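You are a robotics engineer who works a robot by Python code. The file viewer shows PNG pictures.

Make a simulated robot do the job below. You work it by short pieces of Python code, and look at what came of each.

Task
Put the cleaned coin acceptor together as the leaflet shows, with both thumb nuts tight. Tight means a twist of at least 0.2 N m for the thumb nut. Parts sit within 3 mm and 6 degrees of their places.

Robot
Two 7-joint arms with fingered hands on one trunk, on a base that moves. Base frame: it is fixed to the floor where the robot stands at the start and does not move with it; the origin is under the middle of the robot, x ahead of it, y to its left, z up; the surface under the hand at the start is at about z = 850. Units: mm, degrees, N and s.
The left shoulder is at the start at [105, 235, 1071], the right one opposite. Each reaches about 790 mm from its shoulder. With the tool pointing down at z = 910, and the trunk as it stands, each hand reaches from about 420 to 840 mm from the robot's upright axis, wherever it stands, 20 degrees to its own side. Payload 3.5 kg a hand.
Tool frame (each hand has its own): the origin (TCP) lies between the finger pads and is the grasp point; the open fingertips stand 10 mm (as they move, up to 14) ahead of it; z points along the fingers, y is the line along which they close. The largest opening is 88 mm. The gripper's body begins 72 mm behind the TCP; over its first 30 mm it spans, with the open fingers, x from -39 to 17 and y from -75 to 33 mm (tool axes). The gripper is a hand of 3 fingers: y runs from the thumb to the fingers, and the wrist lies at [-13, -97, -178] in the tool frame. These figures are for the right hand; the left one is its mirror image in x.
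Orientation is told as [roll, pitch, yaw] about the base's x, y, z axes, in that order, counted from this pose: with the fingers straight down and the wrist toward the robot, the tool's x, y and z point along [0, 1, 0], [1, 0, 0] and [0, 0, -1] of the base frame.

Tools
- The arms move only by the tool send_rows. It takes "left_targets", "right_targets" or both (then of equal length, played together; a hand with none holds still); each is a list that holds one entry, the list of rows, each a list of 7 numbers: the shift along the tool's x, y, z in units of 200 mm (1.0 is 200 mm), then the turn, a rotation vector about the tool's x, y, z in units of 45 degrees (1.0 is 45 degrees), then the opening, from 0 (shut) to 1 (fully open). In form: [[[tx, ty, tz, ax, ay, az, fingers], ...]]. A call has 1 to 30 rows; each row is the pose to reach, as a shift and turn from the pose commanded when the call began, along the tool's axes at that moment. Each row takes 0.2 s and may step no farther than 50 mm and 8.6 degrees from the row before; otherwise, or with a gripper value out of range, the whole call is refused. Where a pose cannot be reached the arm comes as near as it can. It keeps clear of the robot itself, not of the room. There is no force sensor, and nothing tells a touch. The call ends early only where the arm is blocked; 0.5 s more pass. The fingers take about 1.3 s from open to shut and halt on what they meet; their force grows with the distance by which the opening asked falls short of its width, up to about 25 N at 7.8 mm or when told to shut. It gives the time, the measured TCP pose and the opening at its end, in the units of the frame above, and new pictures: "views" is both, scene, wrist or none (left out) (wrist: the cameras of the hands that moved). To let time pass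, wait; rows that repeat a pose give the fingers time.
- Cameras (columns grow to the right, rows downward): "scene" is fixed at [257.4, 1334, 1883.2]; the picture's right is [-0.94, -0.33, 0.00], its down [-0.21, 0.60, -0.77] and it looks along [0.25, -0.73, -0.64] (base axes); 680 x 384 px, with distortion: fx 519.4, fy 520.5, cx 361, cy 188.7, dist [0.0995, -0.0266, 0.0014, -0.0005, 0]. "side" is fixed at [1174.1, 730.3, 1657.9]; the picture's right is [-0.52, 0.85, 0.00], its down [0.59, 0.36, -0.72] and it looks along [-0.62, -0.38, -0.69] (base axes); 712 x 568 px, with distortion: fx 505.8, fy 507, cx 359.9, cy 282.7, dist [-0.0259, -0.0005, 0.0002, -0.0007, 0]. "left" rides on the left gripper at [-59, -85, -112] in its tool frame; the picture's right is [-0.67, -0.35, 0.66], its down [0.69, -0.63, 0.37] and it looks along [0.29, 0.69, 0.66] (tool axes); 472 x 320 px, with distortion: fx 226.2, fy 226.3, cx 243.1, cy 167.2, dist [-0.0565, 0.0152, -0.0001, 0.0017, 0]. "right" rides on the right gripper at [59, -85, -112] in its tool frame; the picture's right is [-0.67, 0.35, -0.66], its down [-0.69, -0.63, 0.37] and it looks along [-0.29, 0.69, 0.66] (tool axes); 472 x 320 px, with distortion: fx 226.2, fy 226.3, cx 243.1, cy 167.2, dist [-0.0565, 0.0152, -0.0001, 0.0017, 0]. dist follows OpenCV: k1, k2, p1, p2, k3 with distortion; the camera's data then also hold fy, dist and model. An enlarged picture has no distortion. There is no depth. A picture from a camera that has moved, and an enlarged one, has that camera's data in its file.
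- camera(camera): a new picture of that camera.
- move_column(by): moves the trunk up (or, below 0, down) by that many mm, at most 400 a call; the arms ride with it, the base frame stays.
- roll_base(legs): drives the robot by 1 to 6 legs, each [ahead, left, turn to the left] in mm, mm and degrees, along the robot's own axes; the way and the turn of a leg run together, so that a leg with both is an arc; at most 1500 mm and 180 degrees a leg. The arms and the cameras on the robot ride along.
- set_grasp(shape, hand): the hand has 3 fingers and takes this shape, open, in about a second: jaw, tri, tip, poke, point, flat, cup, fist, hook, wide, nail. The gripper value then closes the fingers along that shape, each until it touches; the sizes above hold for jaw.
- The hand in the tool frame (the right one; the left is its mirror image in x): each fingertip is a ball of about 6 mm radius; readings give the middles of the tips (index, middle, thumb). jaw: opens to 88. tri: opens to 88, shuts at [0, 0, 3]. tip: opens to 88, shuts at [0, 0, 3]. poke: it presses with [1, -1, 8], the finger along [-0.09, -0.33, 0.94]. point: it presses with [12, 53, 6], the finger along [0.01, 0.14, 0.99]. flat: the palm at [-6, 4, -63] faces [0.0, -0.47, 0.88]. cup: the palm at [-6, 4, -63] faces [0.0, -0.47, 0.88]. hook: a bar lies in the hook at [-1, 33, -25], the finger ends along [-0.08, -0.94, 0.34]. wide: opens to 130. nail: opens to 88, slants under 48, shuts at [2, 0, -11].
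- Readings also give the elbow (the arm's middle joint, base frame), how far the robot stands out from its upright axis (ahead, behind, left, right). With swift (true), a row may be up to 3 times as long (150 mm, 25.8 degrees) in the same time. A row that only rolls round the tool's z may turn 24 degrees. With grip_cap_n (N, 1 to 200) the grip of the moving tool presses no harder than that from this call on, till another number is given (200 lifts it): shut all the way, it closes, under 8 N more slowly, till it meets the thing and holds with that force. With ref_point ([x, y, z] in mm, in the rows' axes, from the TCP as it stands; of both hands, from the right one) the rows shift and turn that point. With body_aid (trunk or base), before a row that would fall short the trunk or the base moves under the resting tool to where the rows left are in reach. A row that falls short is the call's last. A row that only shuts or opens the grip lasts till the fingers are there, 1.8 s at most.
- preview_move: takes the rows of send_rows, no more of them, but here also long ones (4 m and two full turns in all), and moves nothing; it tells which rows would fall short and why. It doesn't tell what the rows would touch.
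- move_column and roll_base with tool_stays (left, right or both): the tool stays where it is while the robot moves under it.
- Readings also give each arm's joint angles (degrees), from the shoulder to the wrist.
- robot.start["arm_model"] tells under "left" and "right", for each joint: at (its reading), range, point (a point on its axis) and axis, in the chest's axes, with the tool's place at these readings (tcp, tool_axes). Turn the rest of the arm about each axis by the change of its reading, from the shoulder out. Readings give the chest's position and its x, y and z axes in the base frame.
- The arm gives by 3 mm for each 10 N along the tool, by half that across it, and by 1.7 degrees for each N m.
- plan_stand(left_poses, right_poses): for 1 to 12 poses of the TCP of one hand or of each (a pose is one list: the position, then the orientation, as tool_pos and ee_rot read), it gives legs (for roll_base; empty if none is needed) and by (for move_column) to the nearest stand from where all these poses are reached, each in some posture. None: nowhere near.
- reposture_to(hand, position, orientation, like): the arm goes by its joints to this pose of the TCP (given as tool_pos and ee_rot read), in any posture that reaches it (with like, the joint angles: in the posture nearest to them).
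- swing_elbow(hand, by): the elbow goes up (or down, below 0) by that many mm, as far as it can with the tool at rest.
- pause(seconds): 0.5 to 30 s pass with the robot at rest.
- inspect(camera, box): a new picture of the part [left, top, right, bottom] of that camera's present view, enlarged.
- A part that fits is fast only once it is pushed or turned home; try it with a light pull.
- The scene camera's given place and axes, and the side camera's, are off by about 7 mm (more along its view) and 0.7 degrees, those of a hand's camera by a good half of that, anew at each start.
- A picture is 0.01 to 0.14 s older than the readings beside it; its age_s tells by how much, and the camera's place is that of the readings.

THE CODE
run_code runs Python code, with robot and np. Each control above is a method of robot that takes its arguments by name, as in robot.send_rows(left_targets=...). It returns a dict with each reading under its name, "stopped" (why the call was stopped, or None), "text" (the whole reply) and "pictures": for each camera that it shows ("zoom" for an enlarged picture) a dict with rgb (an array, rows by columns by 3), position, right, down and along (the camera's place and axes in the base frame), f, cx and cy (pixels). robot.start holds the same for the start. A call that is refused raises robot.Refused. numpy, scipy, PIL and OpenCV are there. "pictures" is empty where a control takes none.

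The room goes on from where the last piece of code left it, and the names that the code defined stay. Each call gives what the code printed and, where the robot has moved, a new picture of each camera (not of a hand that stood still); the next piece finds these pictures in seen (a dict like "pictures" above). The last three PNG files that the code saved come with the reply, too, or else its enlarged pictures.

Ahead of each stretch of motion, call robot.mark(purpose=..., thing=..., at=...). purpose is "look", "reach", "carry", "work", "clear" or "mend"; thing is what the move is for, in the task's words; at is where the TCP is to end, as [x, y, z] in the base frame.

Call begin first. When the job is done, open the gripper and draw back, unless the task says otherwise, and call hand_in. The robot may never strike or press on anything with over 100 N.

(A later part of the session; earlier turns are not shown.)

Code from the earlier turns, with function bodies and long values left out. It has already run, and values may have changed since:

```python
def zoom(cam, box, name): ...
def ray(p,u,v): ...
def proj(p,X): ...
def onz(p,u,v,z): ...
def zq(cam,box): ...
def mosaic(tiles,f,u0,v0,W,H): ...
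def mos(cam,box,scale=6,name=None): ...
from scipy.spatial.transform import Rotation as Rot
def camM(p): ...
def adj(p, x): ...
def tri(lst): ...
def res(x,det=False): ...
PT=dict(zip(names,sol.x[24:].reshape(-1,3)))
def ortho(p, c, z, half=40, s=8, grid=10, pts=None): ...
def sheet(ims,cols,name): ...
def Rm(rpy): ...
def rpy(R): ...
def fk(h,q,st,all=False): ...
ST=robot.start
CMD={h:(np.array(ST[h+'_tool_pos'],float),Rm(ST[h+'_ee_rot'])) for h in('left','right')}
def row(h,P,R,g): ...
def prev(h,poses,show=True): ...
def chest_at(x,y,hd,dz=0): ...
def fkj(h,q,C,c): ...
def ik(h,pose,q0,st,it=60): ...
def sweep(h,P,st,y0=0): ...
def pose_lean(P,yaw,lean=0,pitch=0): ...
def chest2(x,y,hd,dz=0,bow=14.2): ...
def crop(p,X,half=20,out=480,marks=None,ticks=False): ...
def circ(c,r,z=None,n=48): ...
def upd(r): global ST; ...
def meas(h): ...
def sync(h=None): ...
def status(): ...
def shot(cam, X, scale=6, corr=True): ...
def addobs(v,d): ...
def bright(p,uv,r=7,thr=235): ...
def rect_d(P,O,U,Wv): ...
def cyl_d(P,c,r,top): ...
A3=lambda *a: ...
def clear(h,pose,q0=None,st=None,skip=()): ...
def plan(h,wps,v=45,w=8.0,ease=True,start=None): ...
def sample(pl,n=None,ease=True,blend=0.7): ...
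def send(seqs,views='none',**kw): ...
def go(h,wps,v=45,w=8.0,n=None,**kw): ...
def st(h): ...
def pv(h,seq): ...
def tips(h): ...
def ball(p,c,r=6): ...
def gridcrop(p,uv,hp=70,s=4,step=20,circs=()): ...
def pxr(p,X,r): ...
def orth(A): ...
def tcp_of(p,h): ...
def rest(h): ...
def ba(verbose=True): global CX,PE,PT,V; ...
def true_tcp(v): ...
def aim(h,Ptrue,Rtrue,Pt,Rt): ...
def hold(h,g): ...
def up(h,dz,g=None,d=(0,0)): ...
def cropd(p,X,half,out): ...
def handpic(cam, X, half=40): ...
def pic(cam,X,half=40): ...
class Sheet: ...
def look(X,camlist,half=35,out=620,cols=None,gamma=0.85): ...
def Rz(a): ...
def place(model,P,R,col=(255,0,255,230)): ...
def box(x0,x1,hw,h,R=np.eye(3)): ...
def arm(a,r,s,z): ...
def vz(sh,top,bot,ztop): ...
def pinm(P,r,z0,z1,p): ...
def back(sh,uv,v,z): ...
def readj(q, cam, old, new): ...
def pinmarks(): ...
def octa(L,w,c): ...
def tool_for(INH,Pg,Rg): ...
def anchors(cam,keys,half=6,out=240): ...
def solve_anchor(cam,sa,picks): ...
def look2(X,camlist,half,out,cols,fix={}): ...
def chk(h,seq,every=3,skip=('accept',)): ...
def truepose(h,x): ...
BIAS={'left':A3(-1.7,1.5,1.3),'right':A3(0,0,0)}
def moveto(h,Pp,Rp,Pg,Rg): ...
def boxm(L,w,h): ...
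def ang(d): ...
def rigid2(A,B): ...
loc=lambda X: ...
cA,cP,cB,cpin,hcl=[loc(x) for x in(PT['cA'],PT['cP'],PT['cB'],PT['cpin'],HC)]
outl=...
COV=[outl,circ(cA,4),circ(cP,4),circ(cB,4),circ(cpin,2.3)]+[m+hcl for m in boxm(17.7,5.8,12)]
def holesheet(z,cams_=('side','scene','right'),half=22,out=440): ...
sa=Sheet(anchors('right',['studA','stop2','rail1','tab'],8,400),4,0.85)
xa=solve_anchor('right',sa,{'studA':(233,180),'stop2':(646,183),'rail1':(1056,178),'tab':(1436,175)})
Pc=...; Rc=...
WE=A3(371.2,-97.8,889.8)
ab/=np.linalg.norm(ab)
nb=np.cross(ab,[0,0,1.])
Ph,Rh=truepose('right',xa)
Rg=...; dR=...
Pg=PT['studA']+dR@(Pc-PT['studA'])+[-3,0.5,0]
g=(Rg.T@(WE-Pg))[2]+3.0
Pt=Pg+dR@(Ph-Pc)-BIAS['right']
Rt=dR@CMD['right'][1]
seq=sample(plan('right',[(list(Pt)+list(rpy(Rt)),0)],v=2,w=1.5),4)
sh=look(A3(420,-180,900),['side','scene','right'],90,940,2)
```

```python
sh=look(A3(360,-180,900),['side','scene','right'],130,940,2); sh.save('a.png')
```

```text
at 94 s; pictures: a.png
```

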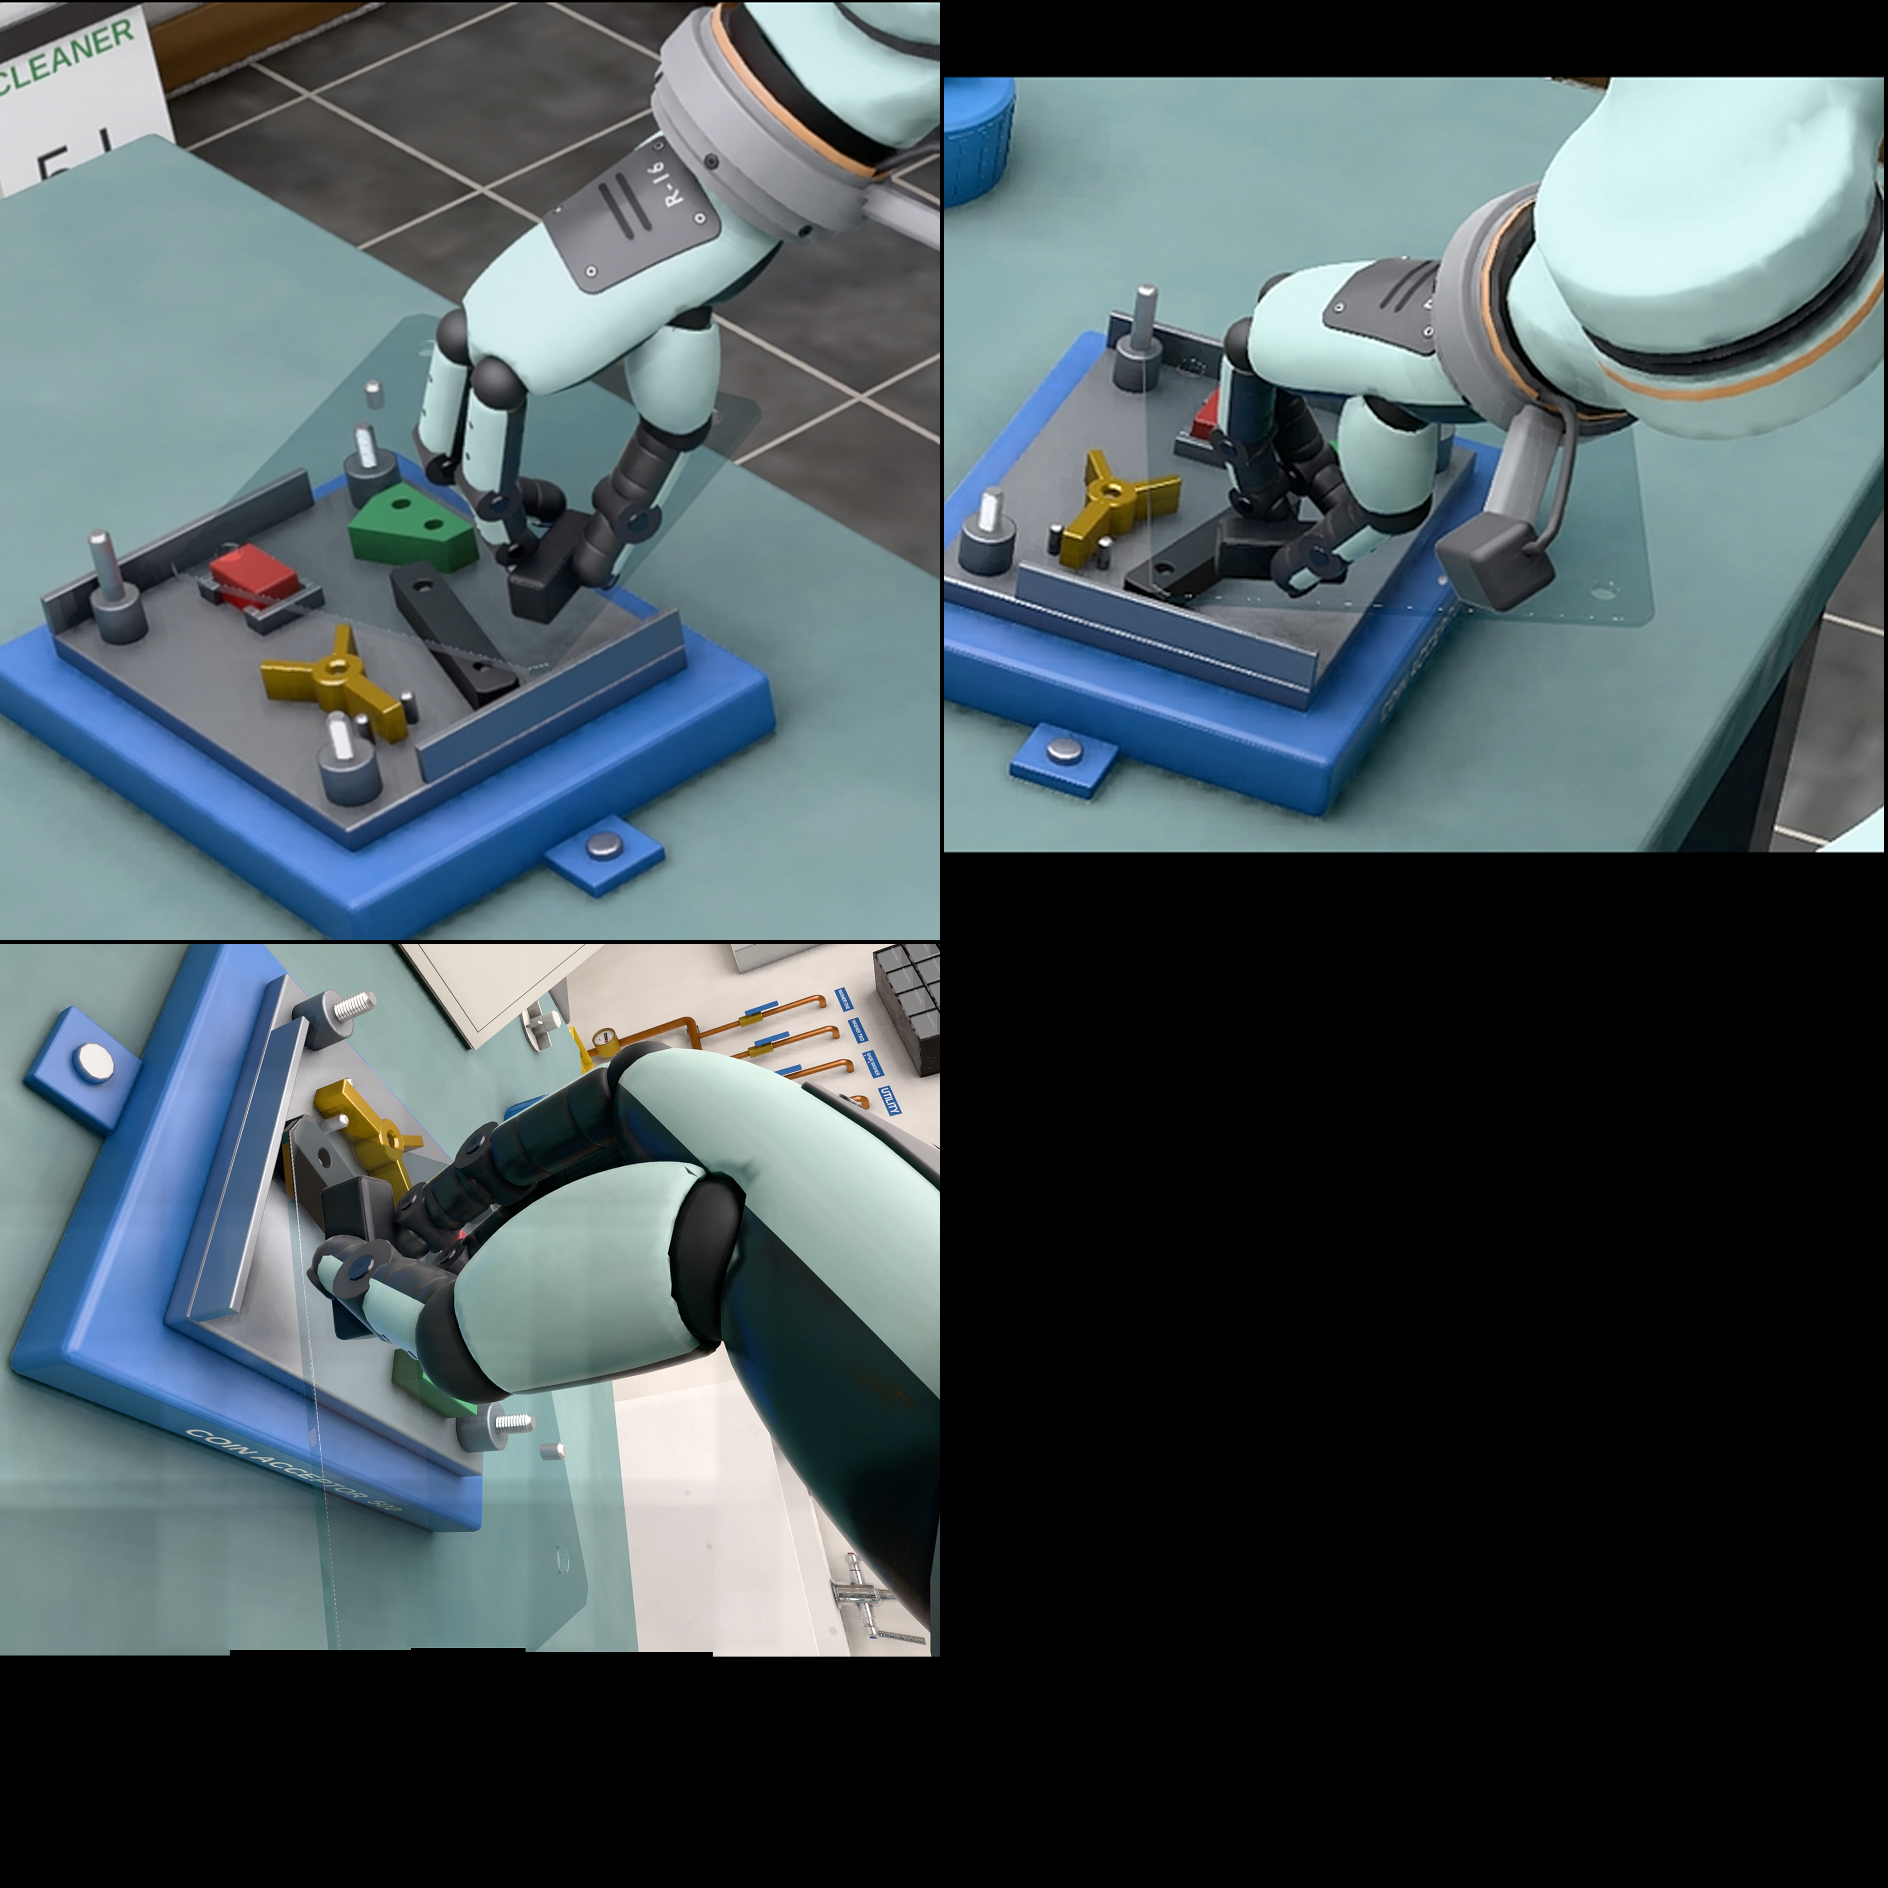

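```python
sh.c[2]=adj(sh.c[2],xa)
Pc,Rc=sh.fit([(cpin,(374,385)),(cA,(227,550)),(cP,(430,348)),(cB,(1603,589)),(cA,(1193,367)),(cpin,(560,1451)),(cP,(563,1560))],A3(350,-185,905),Rz(-160))
sh.save('a.png',place(COV,Pc,Rc))
for n,m in [('A',cA),('P',cP),('B',cB),('h',hcl),('pin',cpin)]: print(n,(Pc+Rc@m).round(1))
print((Pc+np.array(outl)@Rc.T).round(1))
for k in ['studA','studB','post','rail1','rail2','wp1']: print(k,(Rc.T@(PT[k]-Pc)).round(1))
print('wall',(Rc.T@(WE-Pc)).round(1))
Pm,Rm_=meas('right')
for t in ST['right_tips'] if 'right_tips' in ST else []: print(t)
print([k for k in ST if k.startswith('right')])
tips=np.array([[10.2, 10.8, 3.8], [-9.4, 3.6, 0.0], [13.9, -5.3, -0.3]])
print((Rc.T@((Pm+[1,-0.3,-0.5]+tips@Rm_.T)-Pc).T).T.round(1)-[hcl[0].round(1),hcl[1].round(1),0])
```

```text
fit [ 350.83 -192.35  901.22] rpy [   4.3   -0.3 -167. ] res mm [0.6, 0.3, 0.8, 0.1, 0.3, 1.2, 0.9]
A [ 426.7 -206.4  903.1]
P [ 323.1 -226.9  903.5]
B [ 302.7 -143.7  897. ]
h [ 387.  -125.1  909.5]
pin [ 352.1 -220.2  909.3]
[[ 437.9 -215.6  904. ]
 [ 315.5 -242.4  904.6]
 [ 310.7 -239.4  904.3]
 [ 288.6 -138.9  896.5]
 [ 291.7 -134.4  896.2]
 [ 413.9 -107.4  895.6]
 [ 418.5 -110.5  895.9]
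 [ 440.9 -210.8  903.6]
 [ 437.9 -215.6  904. ]]
studA [-127.7  -35.7    4.3]
studB [-3.9 27.5 -1.3]
post [-83.7  60.6   4.3]
rail1 [-79.7 -50.6 -10.3]
rail2 [-51.5 -16.9 -13.1]
wp1 [-25.   -5.9 -14.1]
wall [-41.2 -88.1  -4.5]
['right_tool_pos', 'right_ee_rot', 'right_finger_gap', 'right_shape', 'right_fingertips', 'right_joint angles', 'right_elbow', "right joints allow a turn about the tool's z of"]
[[ -4.4   3.6   5.3]
 [ 13.7  12.1  12.4]
 [  4.8 -10.5   7. ]]
at 94 s; pictures: a.png
```

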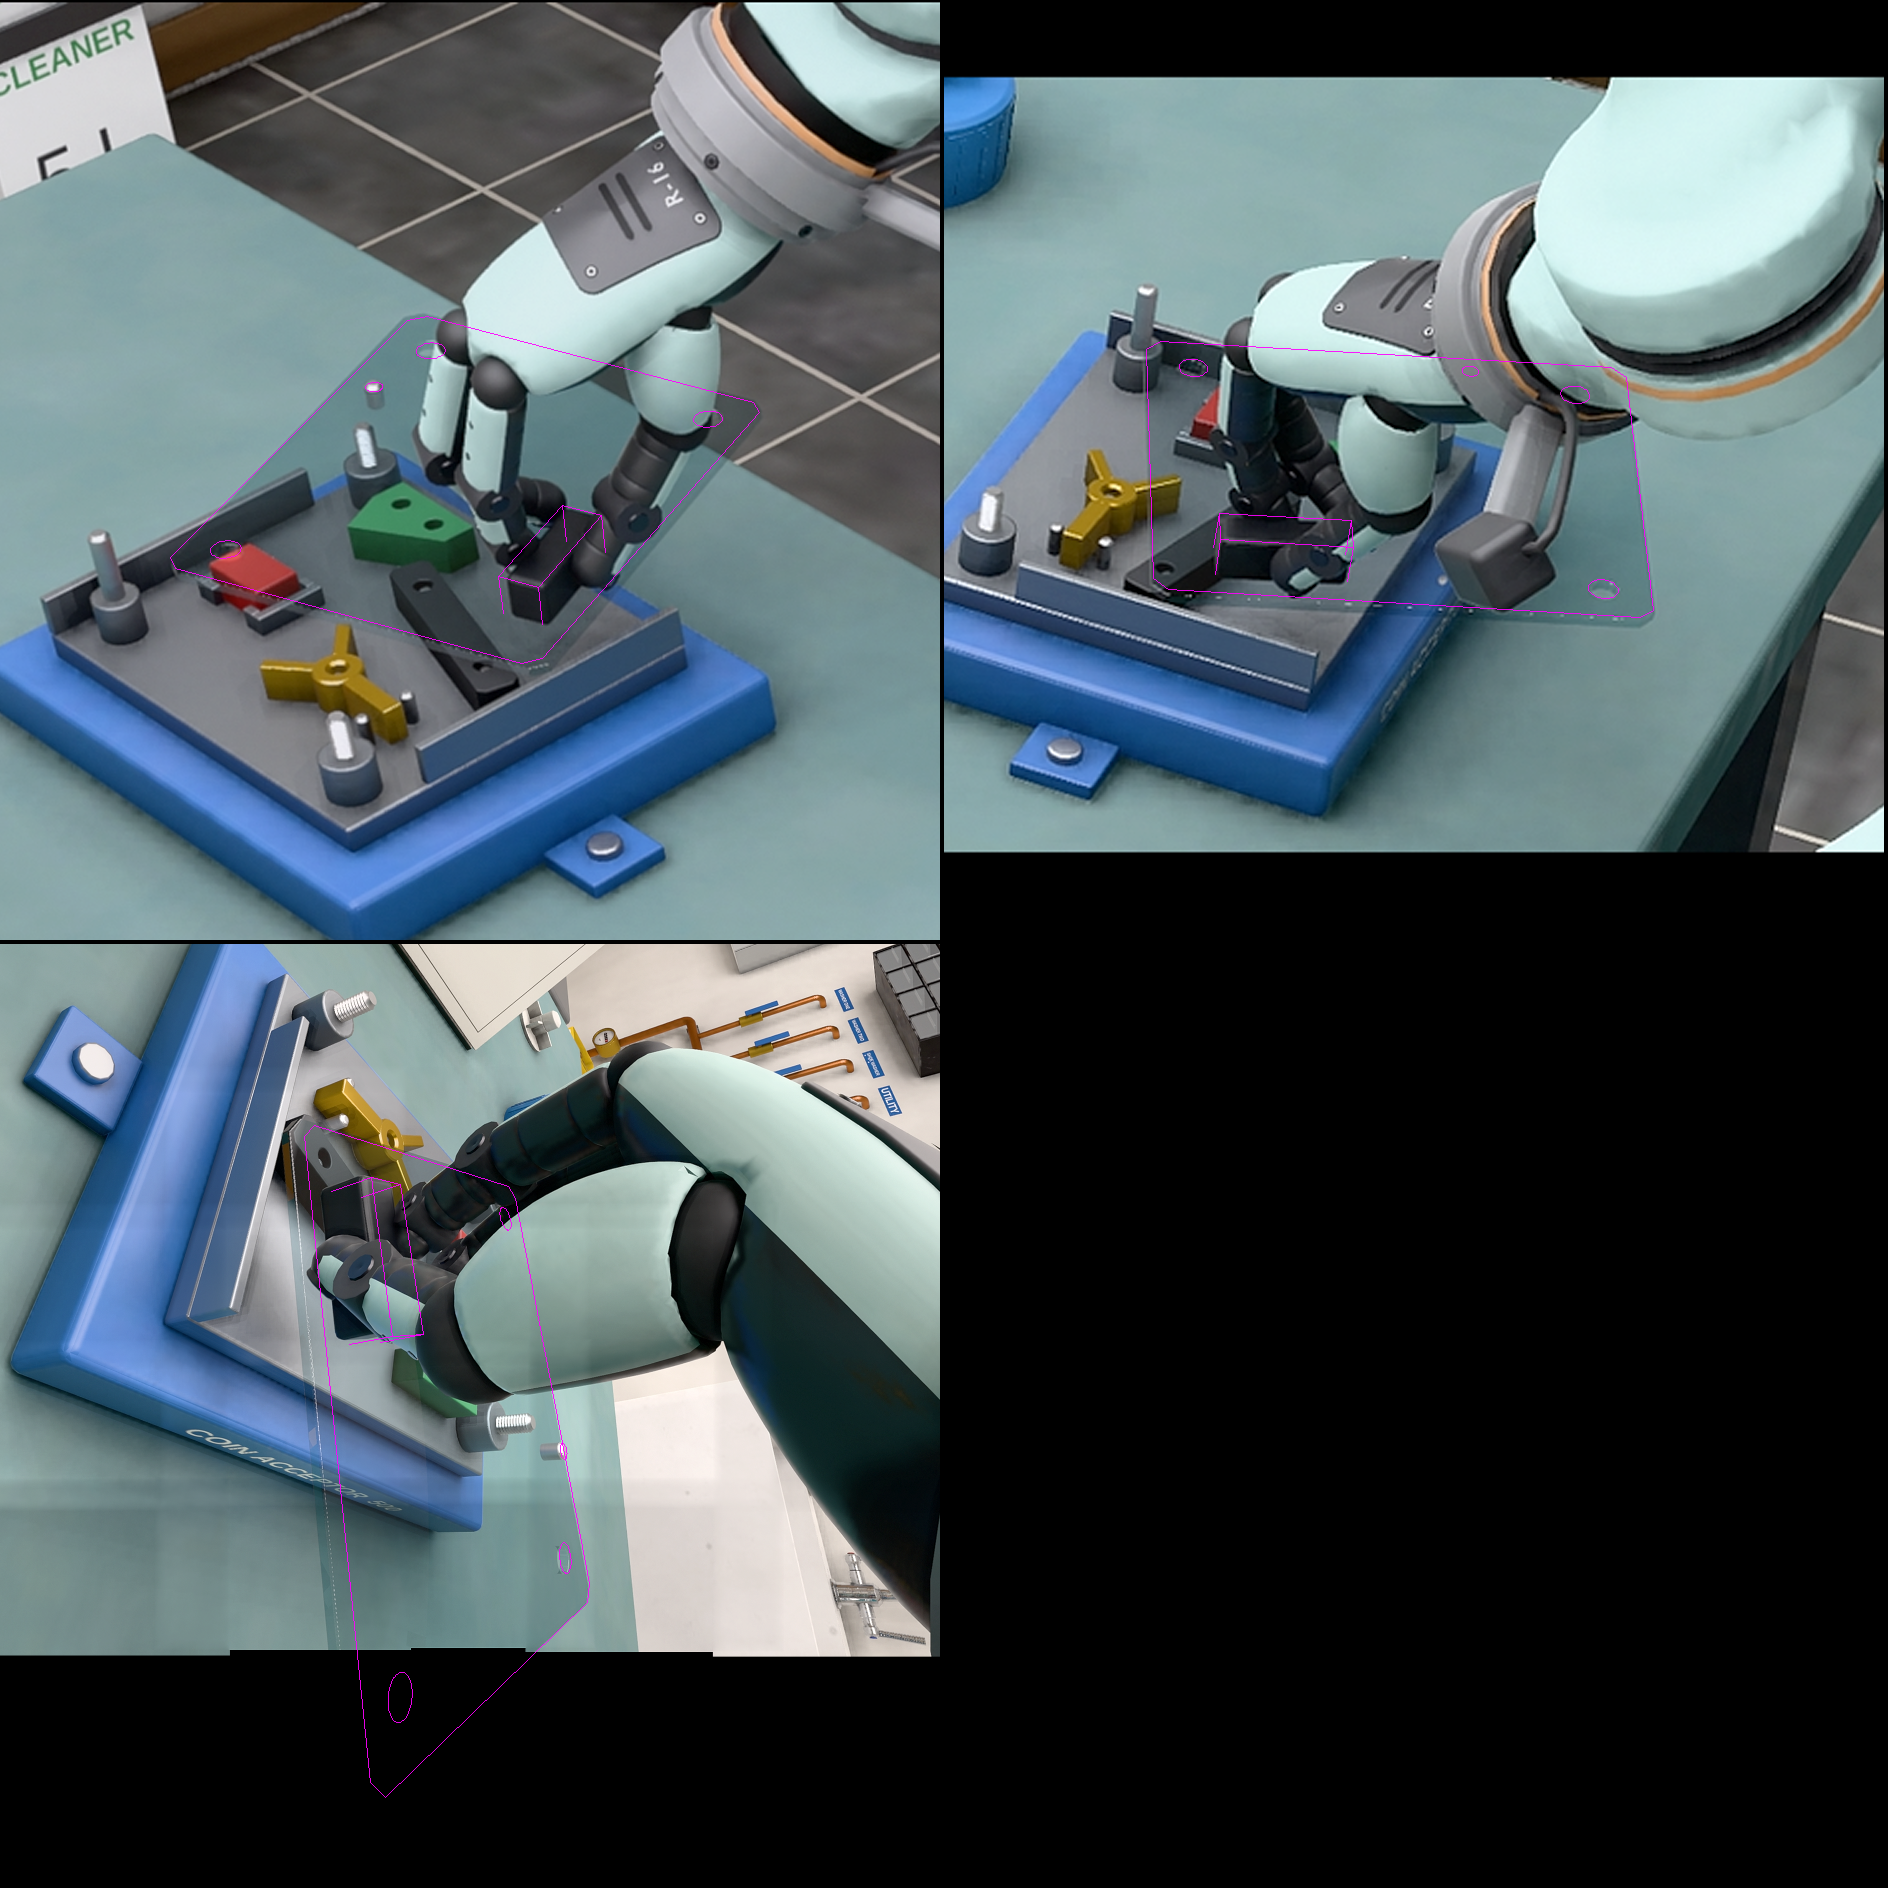

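```python
print(ST["right joints allow a turn about the tool's z of"], ST['right_fingertips'])
Xh=Pc+Rc@(hcl-[0,0,6])
s2=look(Xh,['side','scene','right'],32,900,2,gamma=0.55)
Pm,Rm_=meas('right'); tw=Pm+[1,-0.3,-0.5]+np.array(ST['right_fingertips'])@Rm_.T
s2.save('a.png',[t for t in tw])
```

```text
[290.0, -80.0] [[10.2, 10.8, 3.8], [-9.4, 3.6, 0.0], [13.9, -5.3, -0.3]]
at 94 s; pictures: a.png
```

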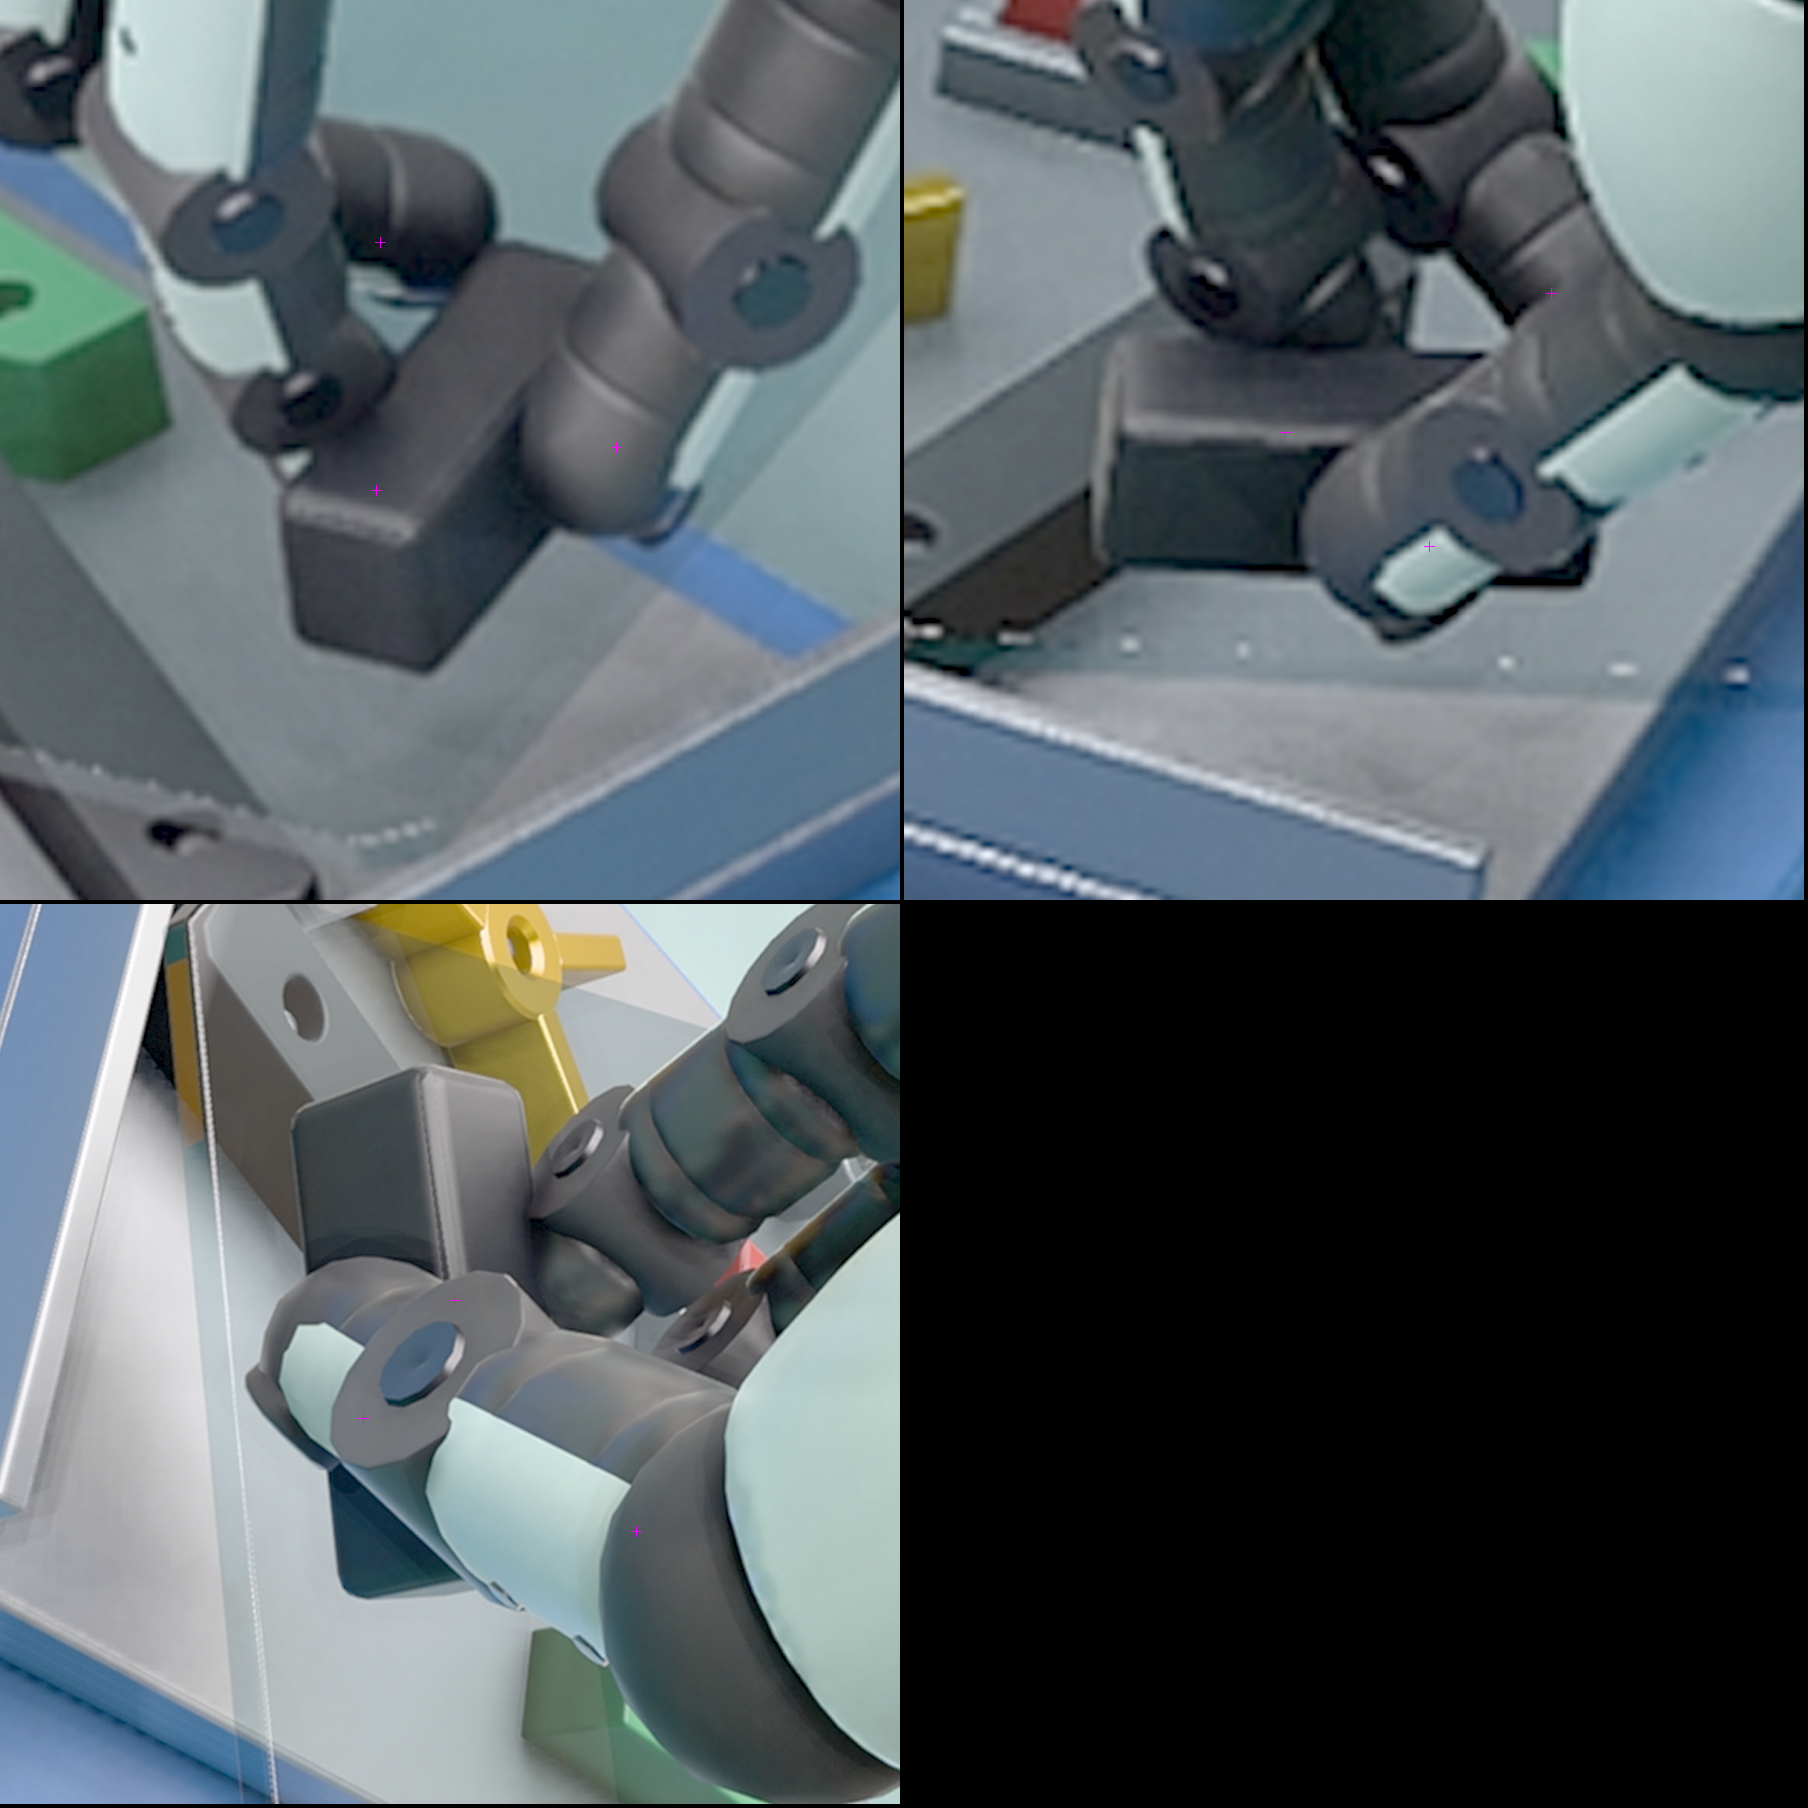

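```python
keys=['studA','stop2','studB','tab']
sa=Sheet(anchors('right',keys,8,400),4,0.85); sa.save('a.png',[PT[k] for k in keys])
print(COV[-6:] if len(COV)<20 else len(COV))
s2=look(Xh,['side','scene','right'],45,900,2,gamma=0.6)
s2.save('b.png',place(COV,Pc,Rc))
```

```text
[array([[ 7.34540871, 27.93130008,  5.99582795],
       [ 7.32488693, 28.23786008,  5.99582795],
       [ 7.26368781, 28.53894951,  5.99582795],
       [ 7.16290345, 28.82919541,  5.99582795],
       [ 7.02433234, 29.10341836,  5.99582795],
       [ 6.8504473 , 29.35672483,  5.99582795],
       [ 6.6443513 , 29.58459455,  5.99582795],
       [ 6.40972213, 29.7829612 ,  5.99582795],
       [ 6.15074675, 29.94828492,  5.99582795],
       [ 5.87204659, 30.07761549,  5.99582795],
       [ 5.57859506, 30.16864501,  5.99582795],
       [ 5.2756288 , 30.21974906,  5.99582795],
       [ 4.96855427, 30.23001568,  5.99582795],
       [ 4.6628512 , 30.19926167,  5.99582795],
       [ 4.36397488, 30.12803583,  5.99582795],
       [ 4.07725876, 30.01760918,  5.99582795],
       [ 3.8078193 , 29.86995231,  5.99582795],
       [ 3.56046465, 29.68770013,  5.99582795],
       [ 3.33960887, 29.47410496,  5.99582795],
       [ 3.14919312, 29.2329784 ,  5.99582795],
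       [ 2.99261539, 28.96862336,  5.99582795],
       [ 2.8726698 , 28.68575725,  5.99582795],
       [ 2.79149679, 28.38942785,  5.99582795],
       [ 2.75054489, 28.08492314,  5.99582795],
       [ 2.75054489, 27.77767702,  5.99582795],
       [ 2.79149679, 27.47317232,  5.99582795],
       [ 2.8726698 , 27.17684291,  5.99582795],
       [ 2.99261539, 26.89397681,  5.99582795],
       [ 3.14919312, 26.62962176,  5.99582795],
       [ 3.33960887, 26.3884952 ,  5.99582795],
       [ 3.56046465, 26.17490003,  5.99582795],
       [ 3.8078193 , 25.99264786,  5.99582795],
       [ 4.07725876, 25.84499098,  5.99582795],
       [ 4.36397488, 25.73456434,  5.99582795],
       [ 4.6628512 , 25.6633385 ,  5.99582795],
       [ 4.96855427, 25.63258449,  5.99582795],
       [ 5.2756288 , 25.64285111,  5.99582795],
       [ 5.57859506, 25.69395515,  5.99582795],
       [ 5.87204659, 25.78498468,  5.99582795],
       [ 6.15074675, 25.91431525,  5.99582795],
       [ 6.40972213, 26.07963896,  5.99582795],
       [ 6.6443513 , 26.27800561,  5.99582795],
       [ 6.8504473 , 26.50587534,  5.99582795],
       [ 7.02433234, 26.7591818 ,  5.99582795],
       [ 7.16290345, 27.03340475,  5.99582795],
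       [ 7.26368781, 27.32365066,  5.99582795],
       [ 7.32488693, 27.62474008,  5.99582795],
       [ 7.34540871, 27.93130008,  5.99582795]]), array([[-32.56636297, -50.76387048,  12.86674127],
       [-67.96636297, -50.76387048,  12.86674127],
       [-67.96636297, -62.36387048,  12.86674127],
       [-32.56636297, -62.36387048,  12.86674127],
       [-32.56636297, -50.76387048,  12.86674127]]), array([[-32.56636297, -50.76387048,  12.86674127],
       [-32.56636297, -50.76387048,   0.86674127]]), array([[-67.96636297, -50.76387048,  12.86674127],
       [-67.96636297, -50.76387048,   0.86674127]]), array([[-67.96636297, -62.36387048,  12.86674127],
       [-67.96636297, -62.36387048,   0.86674127]]), array([[-32.56636297, -62.36387048,  12.86674127],
       [-32.56636297, -62.36387048,   0.86674127]])]
at 94 s; pictures: a.png, b.png
```

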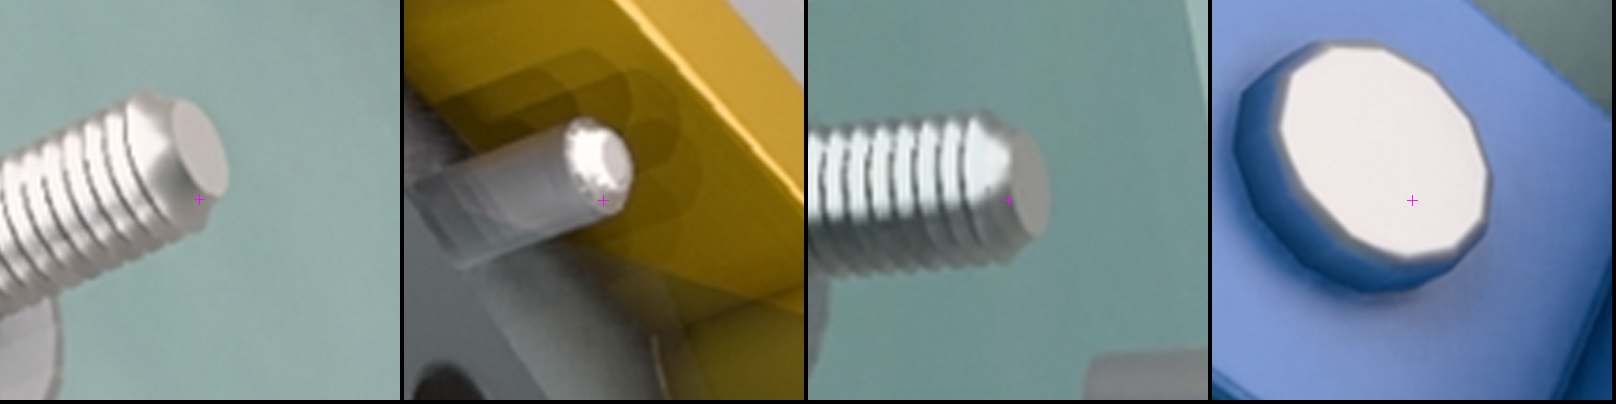

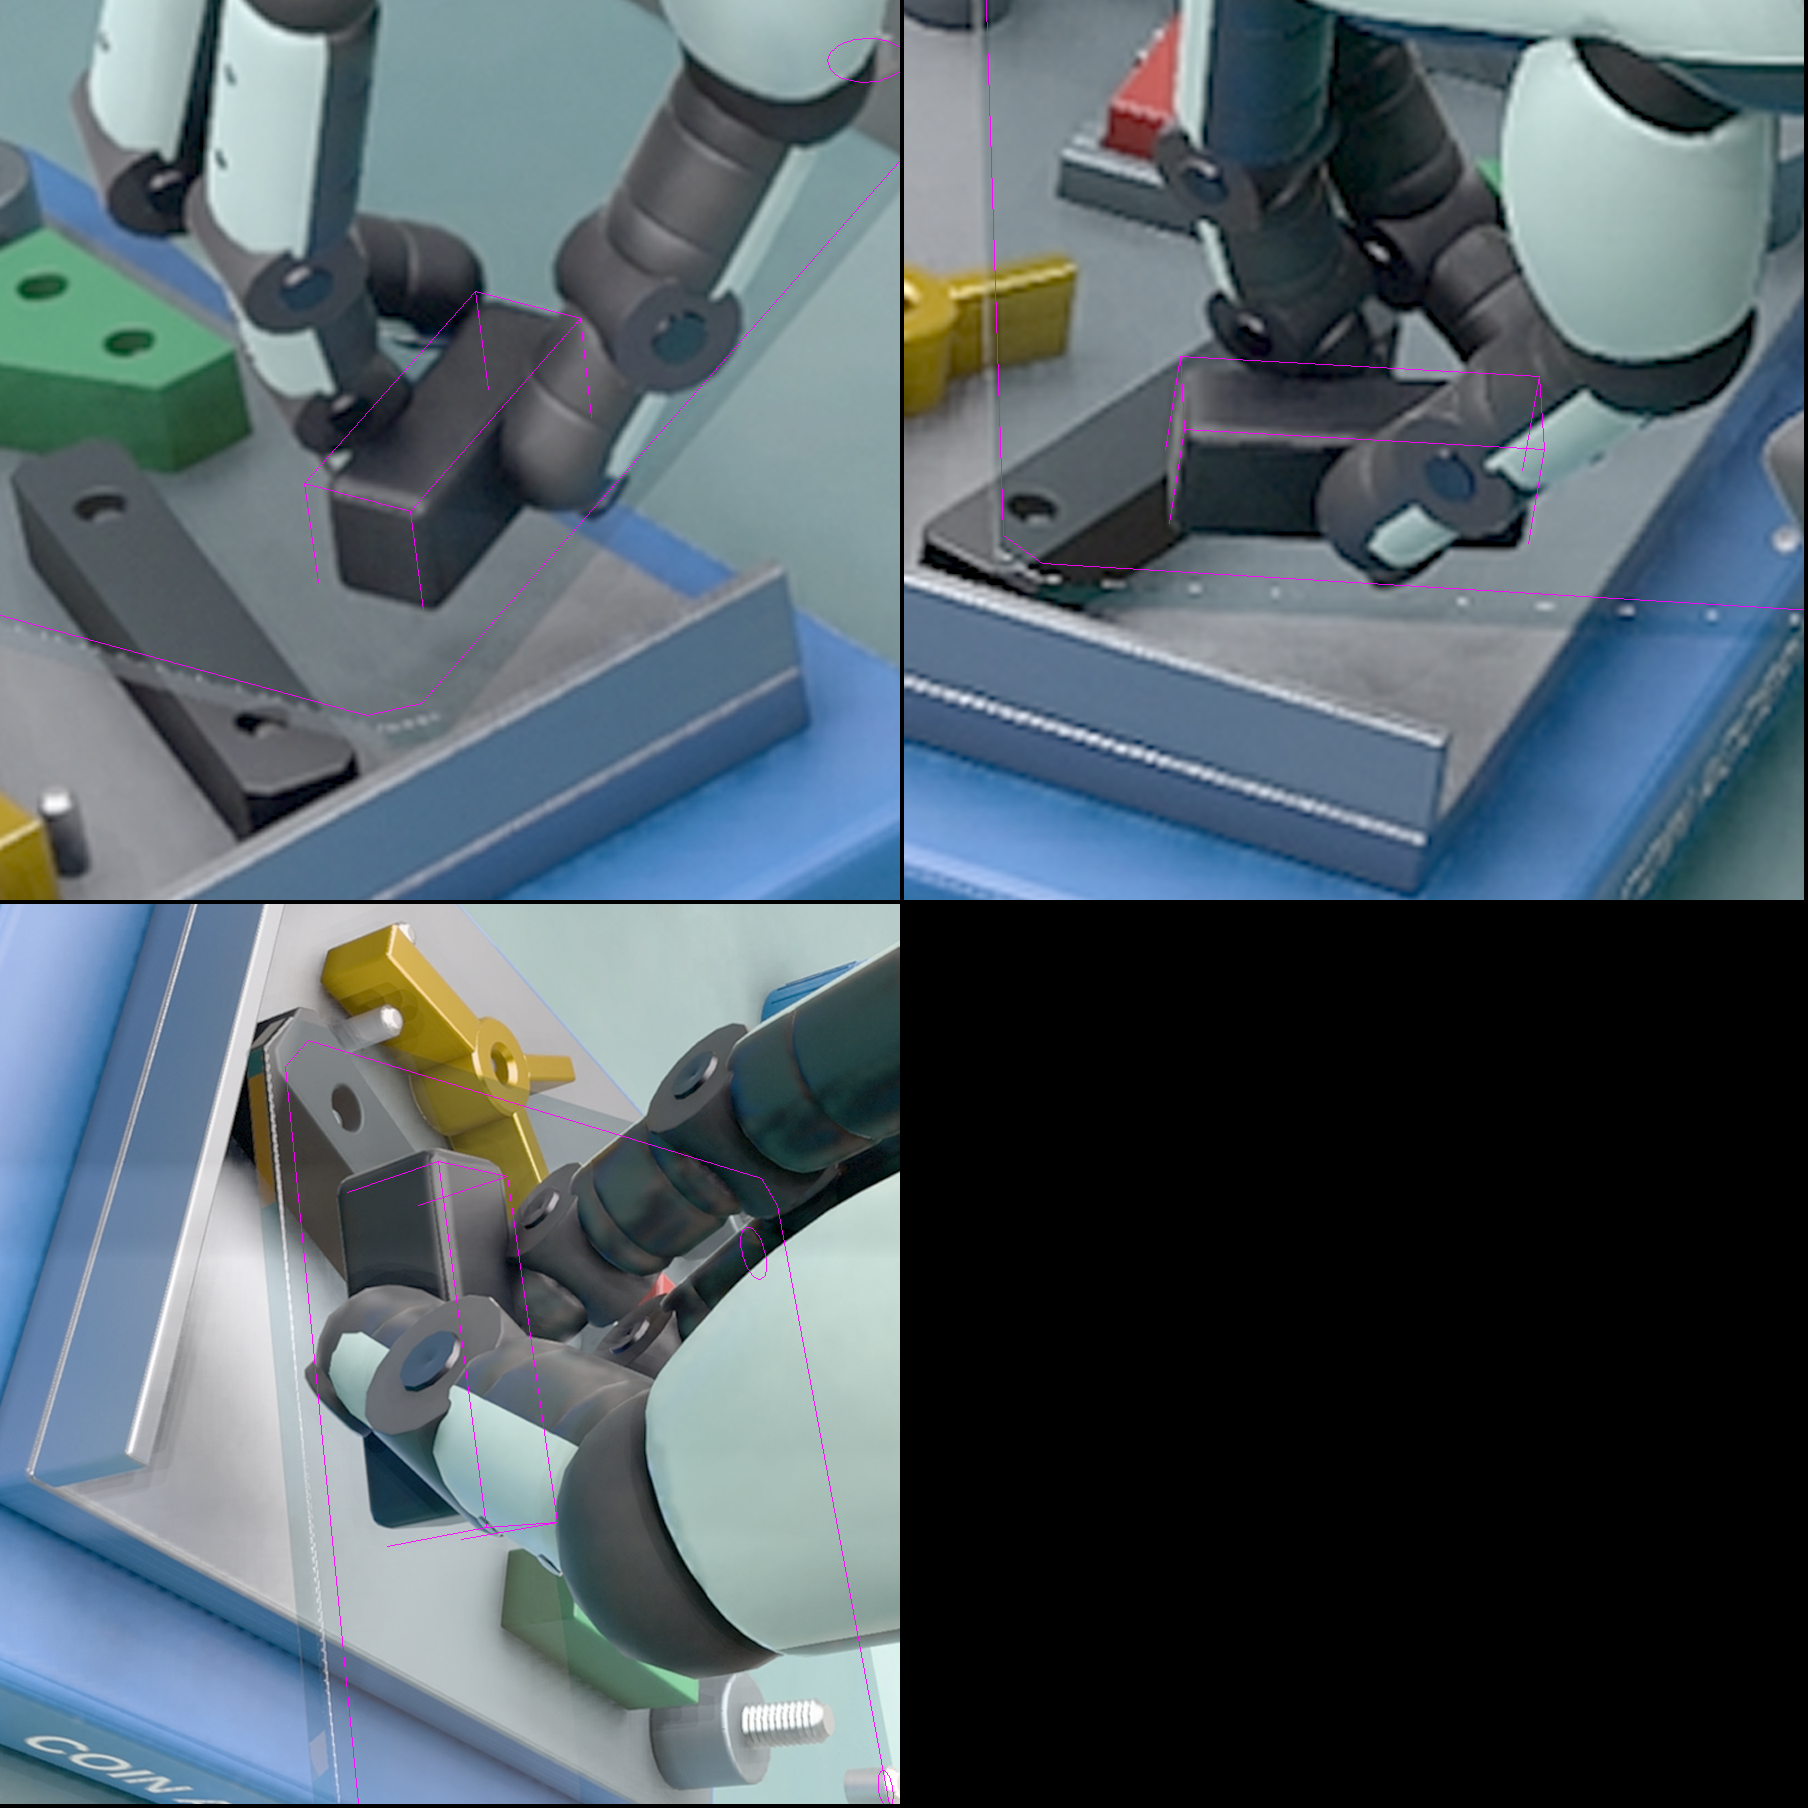

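```python
xa=solve_anchor('right',sa,{'studA':(199,148),'stop2':(610,160),'studB':(1027,184),'tab':(1385,150)})
sh=look(A3(360,-180,900),['side','scene','right'],130,940,2); sh.c[2]=adj(sh.c[2],xa)
Pc,Rc=sh.fit([(cpin,(374,385)),(cA,(227,551)),(cB,(1603,589)),(cA,(1193,367)),(cpin,(560,1451)),(cP,(561,1560)),(hcl+[-17.3,-5.3,0],(362,1177))],Pc,Rc)
for k in ['studA','studB','post']: print(k,(Rc.T@(PT[k]-Pc)).round(1))
print('handle',(Pc+Rc@hcl).round(1))
Ph,Rh=truepose('right',xa); print(Ph.round(1),rpy(Rh).round(1),CMD['right'][0]+BIAS['right'])
def covpose(yaw,tilt,gap,dxy=(0,0),hxy=None):
    """cover tilted about the stud line, underside gap above stud tops; hxy fixes the handle's xy, else holes over studs"""
    T=Rot.from_rotvec(ab*np.radians(tilt)).as_matrix()
    if (T@nb)[2]<0: T=T.T
    R=T@Rz(yaw); n=R[:,2]
    if hxy is None:
        m=np.mean([PT[k][:2]-(R@(c-[0,0,3]))[:2] for k,c in [('studA',cA),('post',cP),('studB',cB)]],0)+dxy
    else: m=np.array(hxy)-(R@hcl)[:2]
    z=PT['studA'][2]+((3+gap)-n[:2]@(m-PT['studA'][:2]))/n[2]
    return np.r_[m,z],R
Pf,Rf=covpose(-100,9,1.5); print(Pf,(Pf+Rf@hcl).round(1),'wall',(Rf.T@(WE-Pf)).round(1),'post',(Rf.T@(PT['post']-Pf)).round(1))
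def handfor(Pg,Rg):
    dR=Rg@Rc.T; return list(Pg+dR@(CMD['right'][0]+BIAS['right']-Pc)-BIAS['right'])+list(rpy(dR@CMD['right'][1]))
P1,R1_=covpose(-132,9,3,hxy=(382,-130)); P2,R2_=covpose(-100,9,3)
w1=handfor(P1,R1_); w2=handfor(P2,R2_); print(np.round(w1,1),np.round(w2,1))
seq=sample(plan('right',[(w1,0),(w2,0)],v=6,w=4)); pv('right',seq); chk('right',seq)
```

```text
right anchor [-0.24  1.29  2.58] [-0.05  0.    0.03] res [0.11, -0.07, -0.25, -0.08, -0.03, 0.03, 0.11, 0.16]
fit [ 350.72 -192.3   901.12] rpy [   4.6   -0.8 -167.2] res mm [0.5, 0.3, 0.2, 0.7, 0.1, 0.6, 0.2]
studA [-127.7  -35.8    5.6]
studB [-4.1 27.6 -1.3]
post [-83.8  60.5   4.7]
handle [ 387.1 -125.1  908.7]
[ 377.2 -130.3  907.3] [-15.4  -8.  -28.2] [ 377.18552716 -130.07587927  907.0006305 ]
[ 424.35010325 -192.68060414  909.94599165] [ 376.7 -132.5  910.8] wall [-85.4 -70.2  -3.2] post [34.7 27.6 -7.3]
[ 375.5 -140.3  910.6  -18.8  -10.2    7.7] [ 376.1 -144.2  911.1  -20.2   -5.5   39.6]
right 19 right hand would fall short: row 10, 11, 12, 13, 14, 15, 16, 17, 18, 19 (row 10: joint 5 at its end (1 is at the shoulder); short by 1.0 mm and 3.0 degrees; another posture of the arm reaches the last pose; with body_aid the robot looks for a place from which the rows are in reach)
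worst (125, 'elbowpart', 'h9', [376.0, -131.0, 907.0]) end q [82.0, 56.0, -85.0, 132.0, -164.0, 68.0, -152.0] elb [167.0, -443.0, 1146.0]
at 94 s; pictures: scene, side, 857_zoom.png, 858_zoom.png, 859_zoom.png
```

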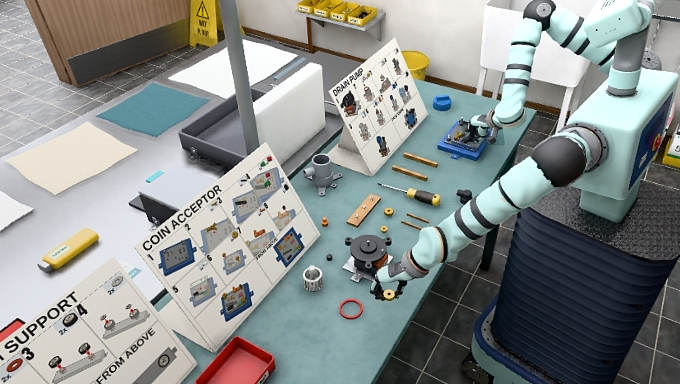

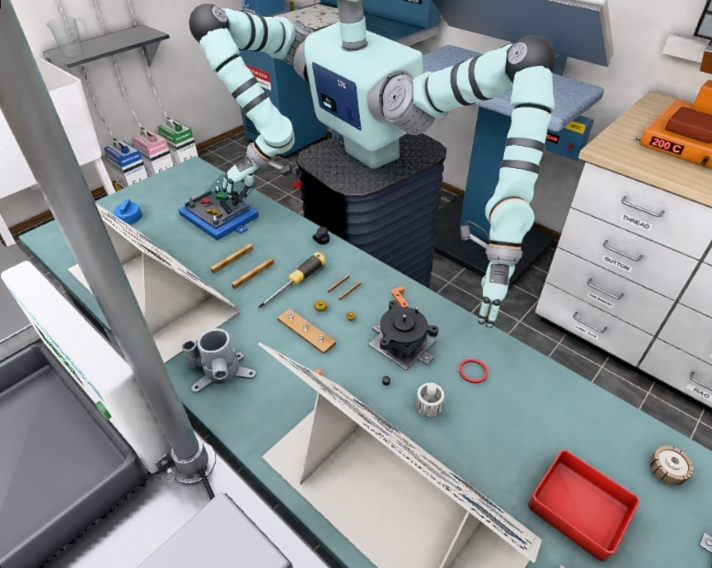

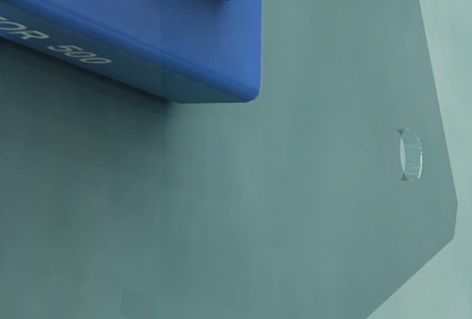

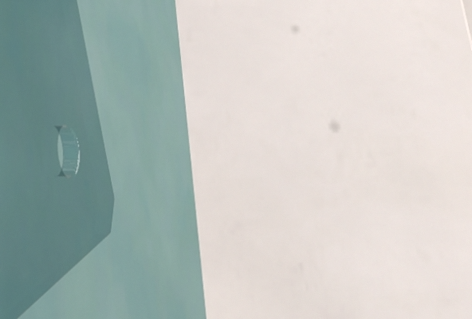

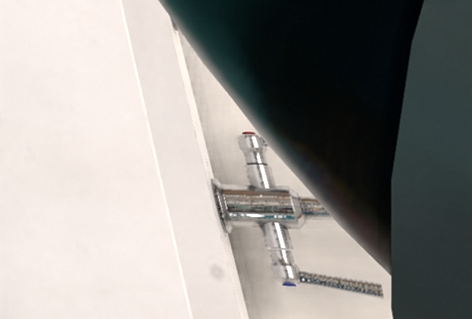

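```python
P1,R1_=covpose(-149,9,2.5,hxy=(379,-131))
w1=handfor(P1,R1_); print(np.round(w1,1))
seq=sample(plan('right',[(w1,0)],v=4,w=3)); pv('right',seq)
robot.mark(purpose='mend',thing='cover',at=[float(x) for x in w1[:3]])
send({'right':seq}); st('right')
sh=look(A3(380,-180,900),['side','scene','right'],115,940,2); sh.save('a.png',place(COV,P1,R1_))
```

```text
[ 370.  -139.4  909.4  -17.   -12.2   -9.4]
right 8 every row is in reach
right t 96.4 [371.1, -140.8, 909.7] [-17.2, -12.3, -9.8] gap 2.9 meas-cmd [ 1.1 -1.4  0.3] tips [[5.7, 10.8, 4.9], [-9.3, -0.2, -2.1], [17.0, -1.6, -1.5]] q [129, 20, -125, 129, -158, 91, -71] elb [265.9, -230.6, 1304.7]
at 96 s; pictures: scene, right, side, a.png
```

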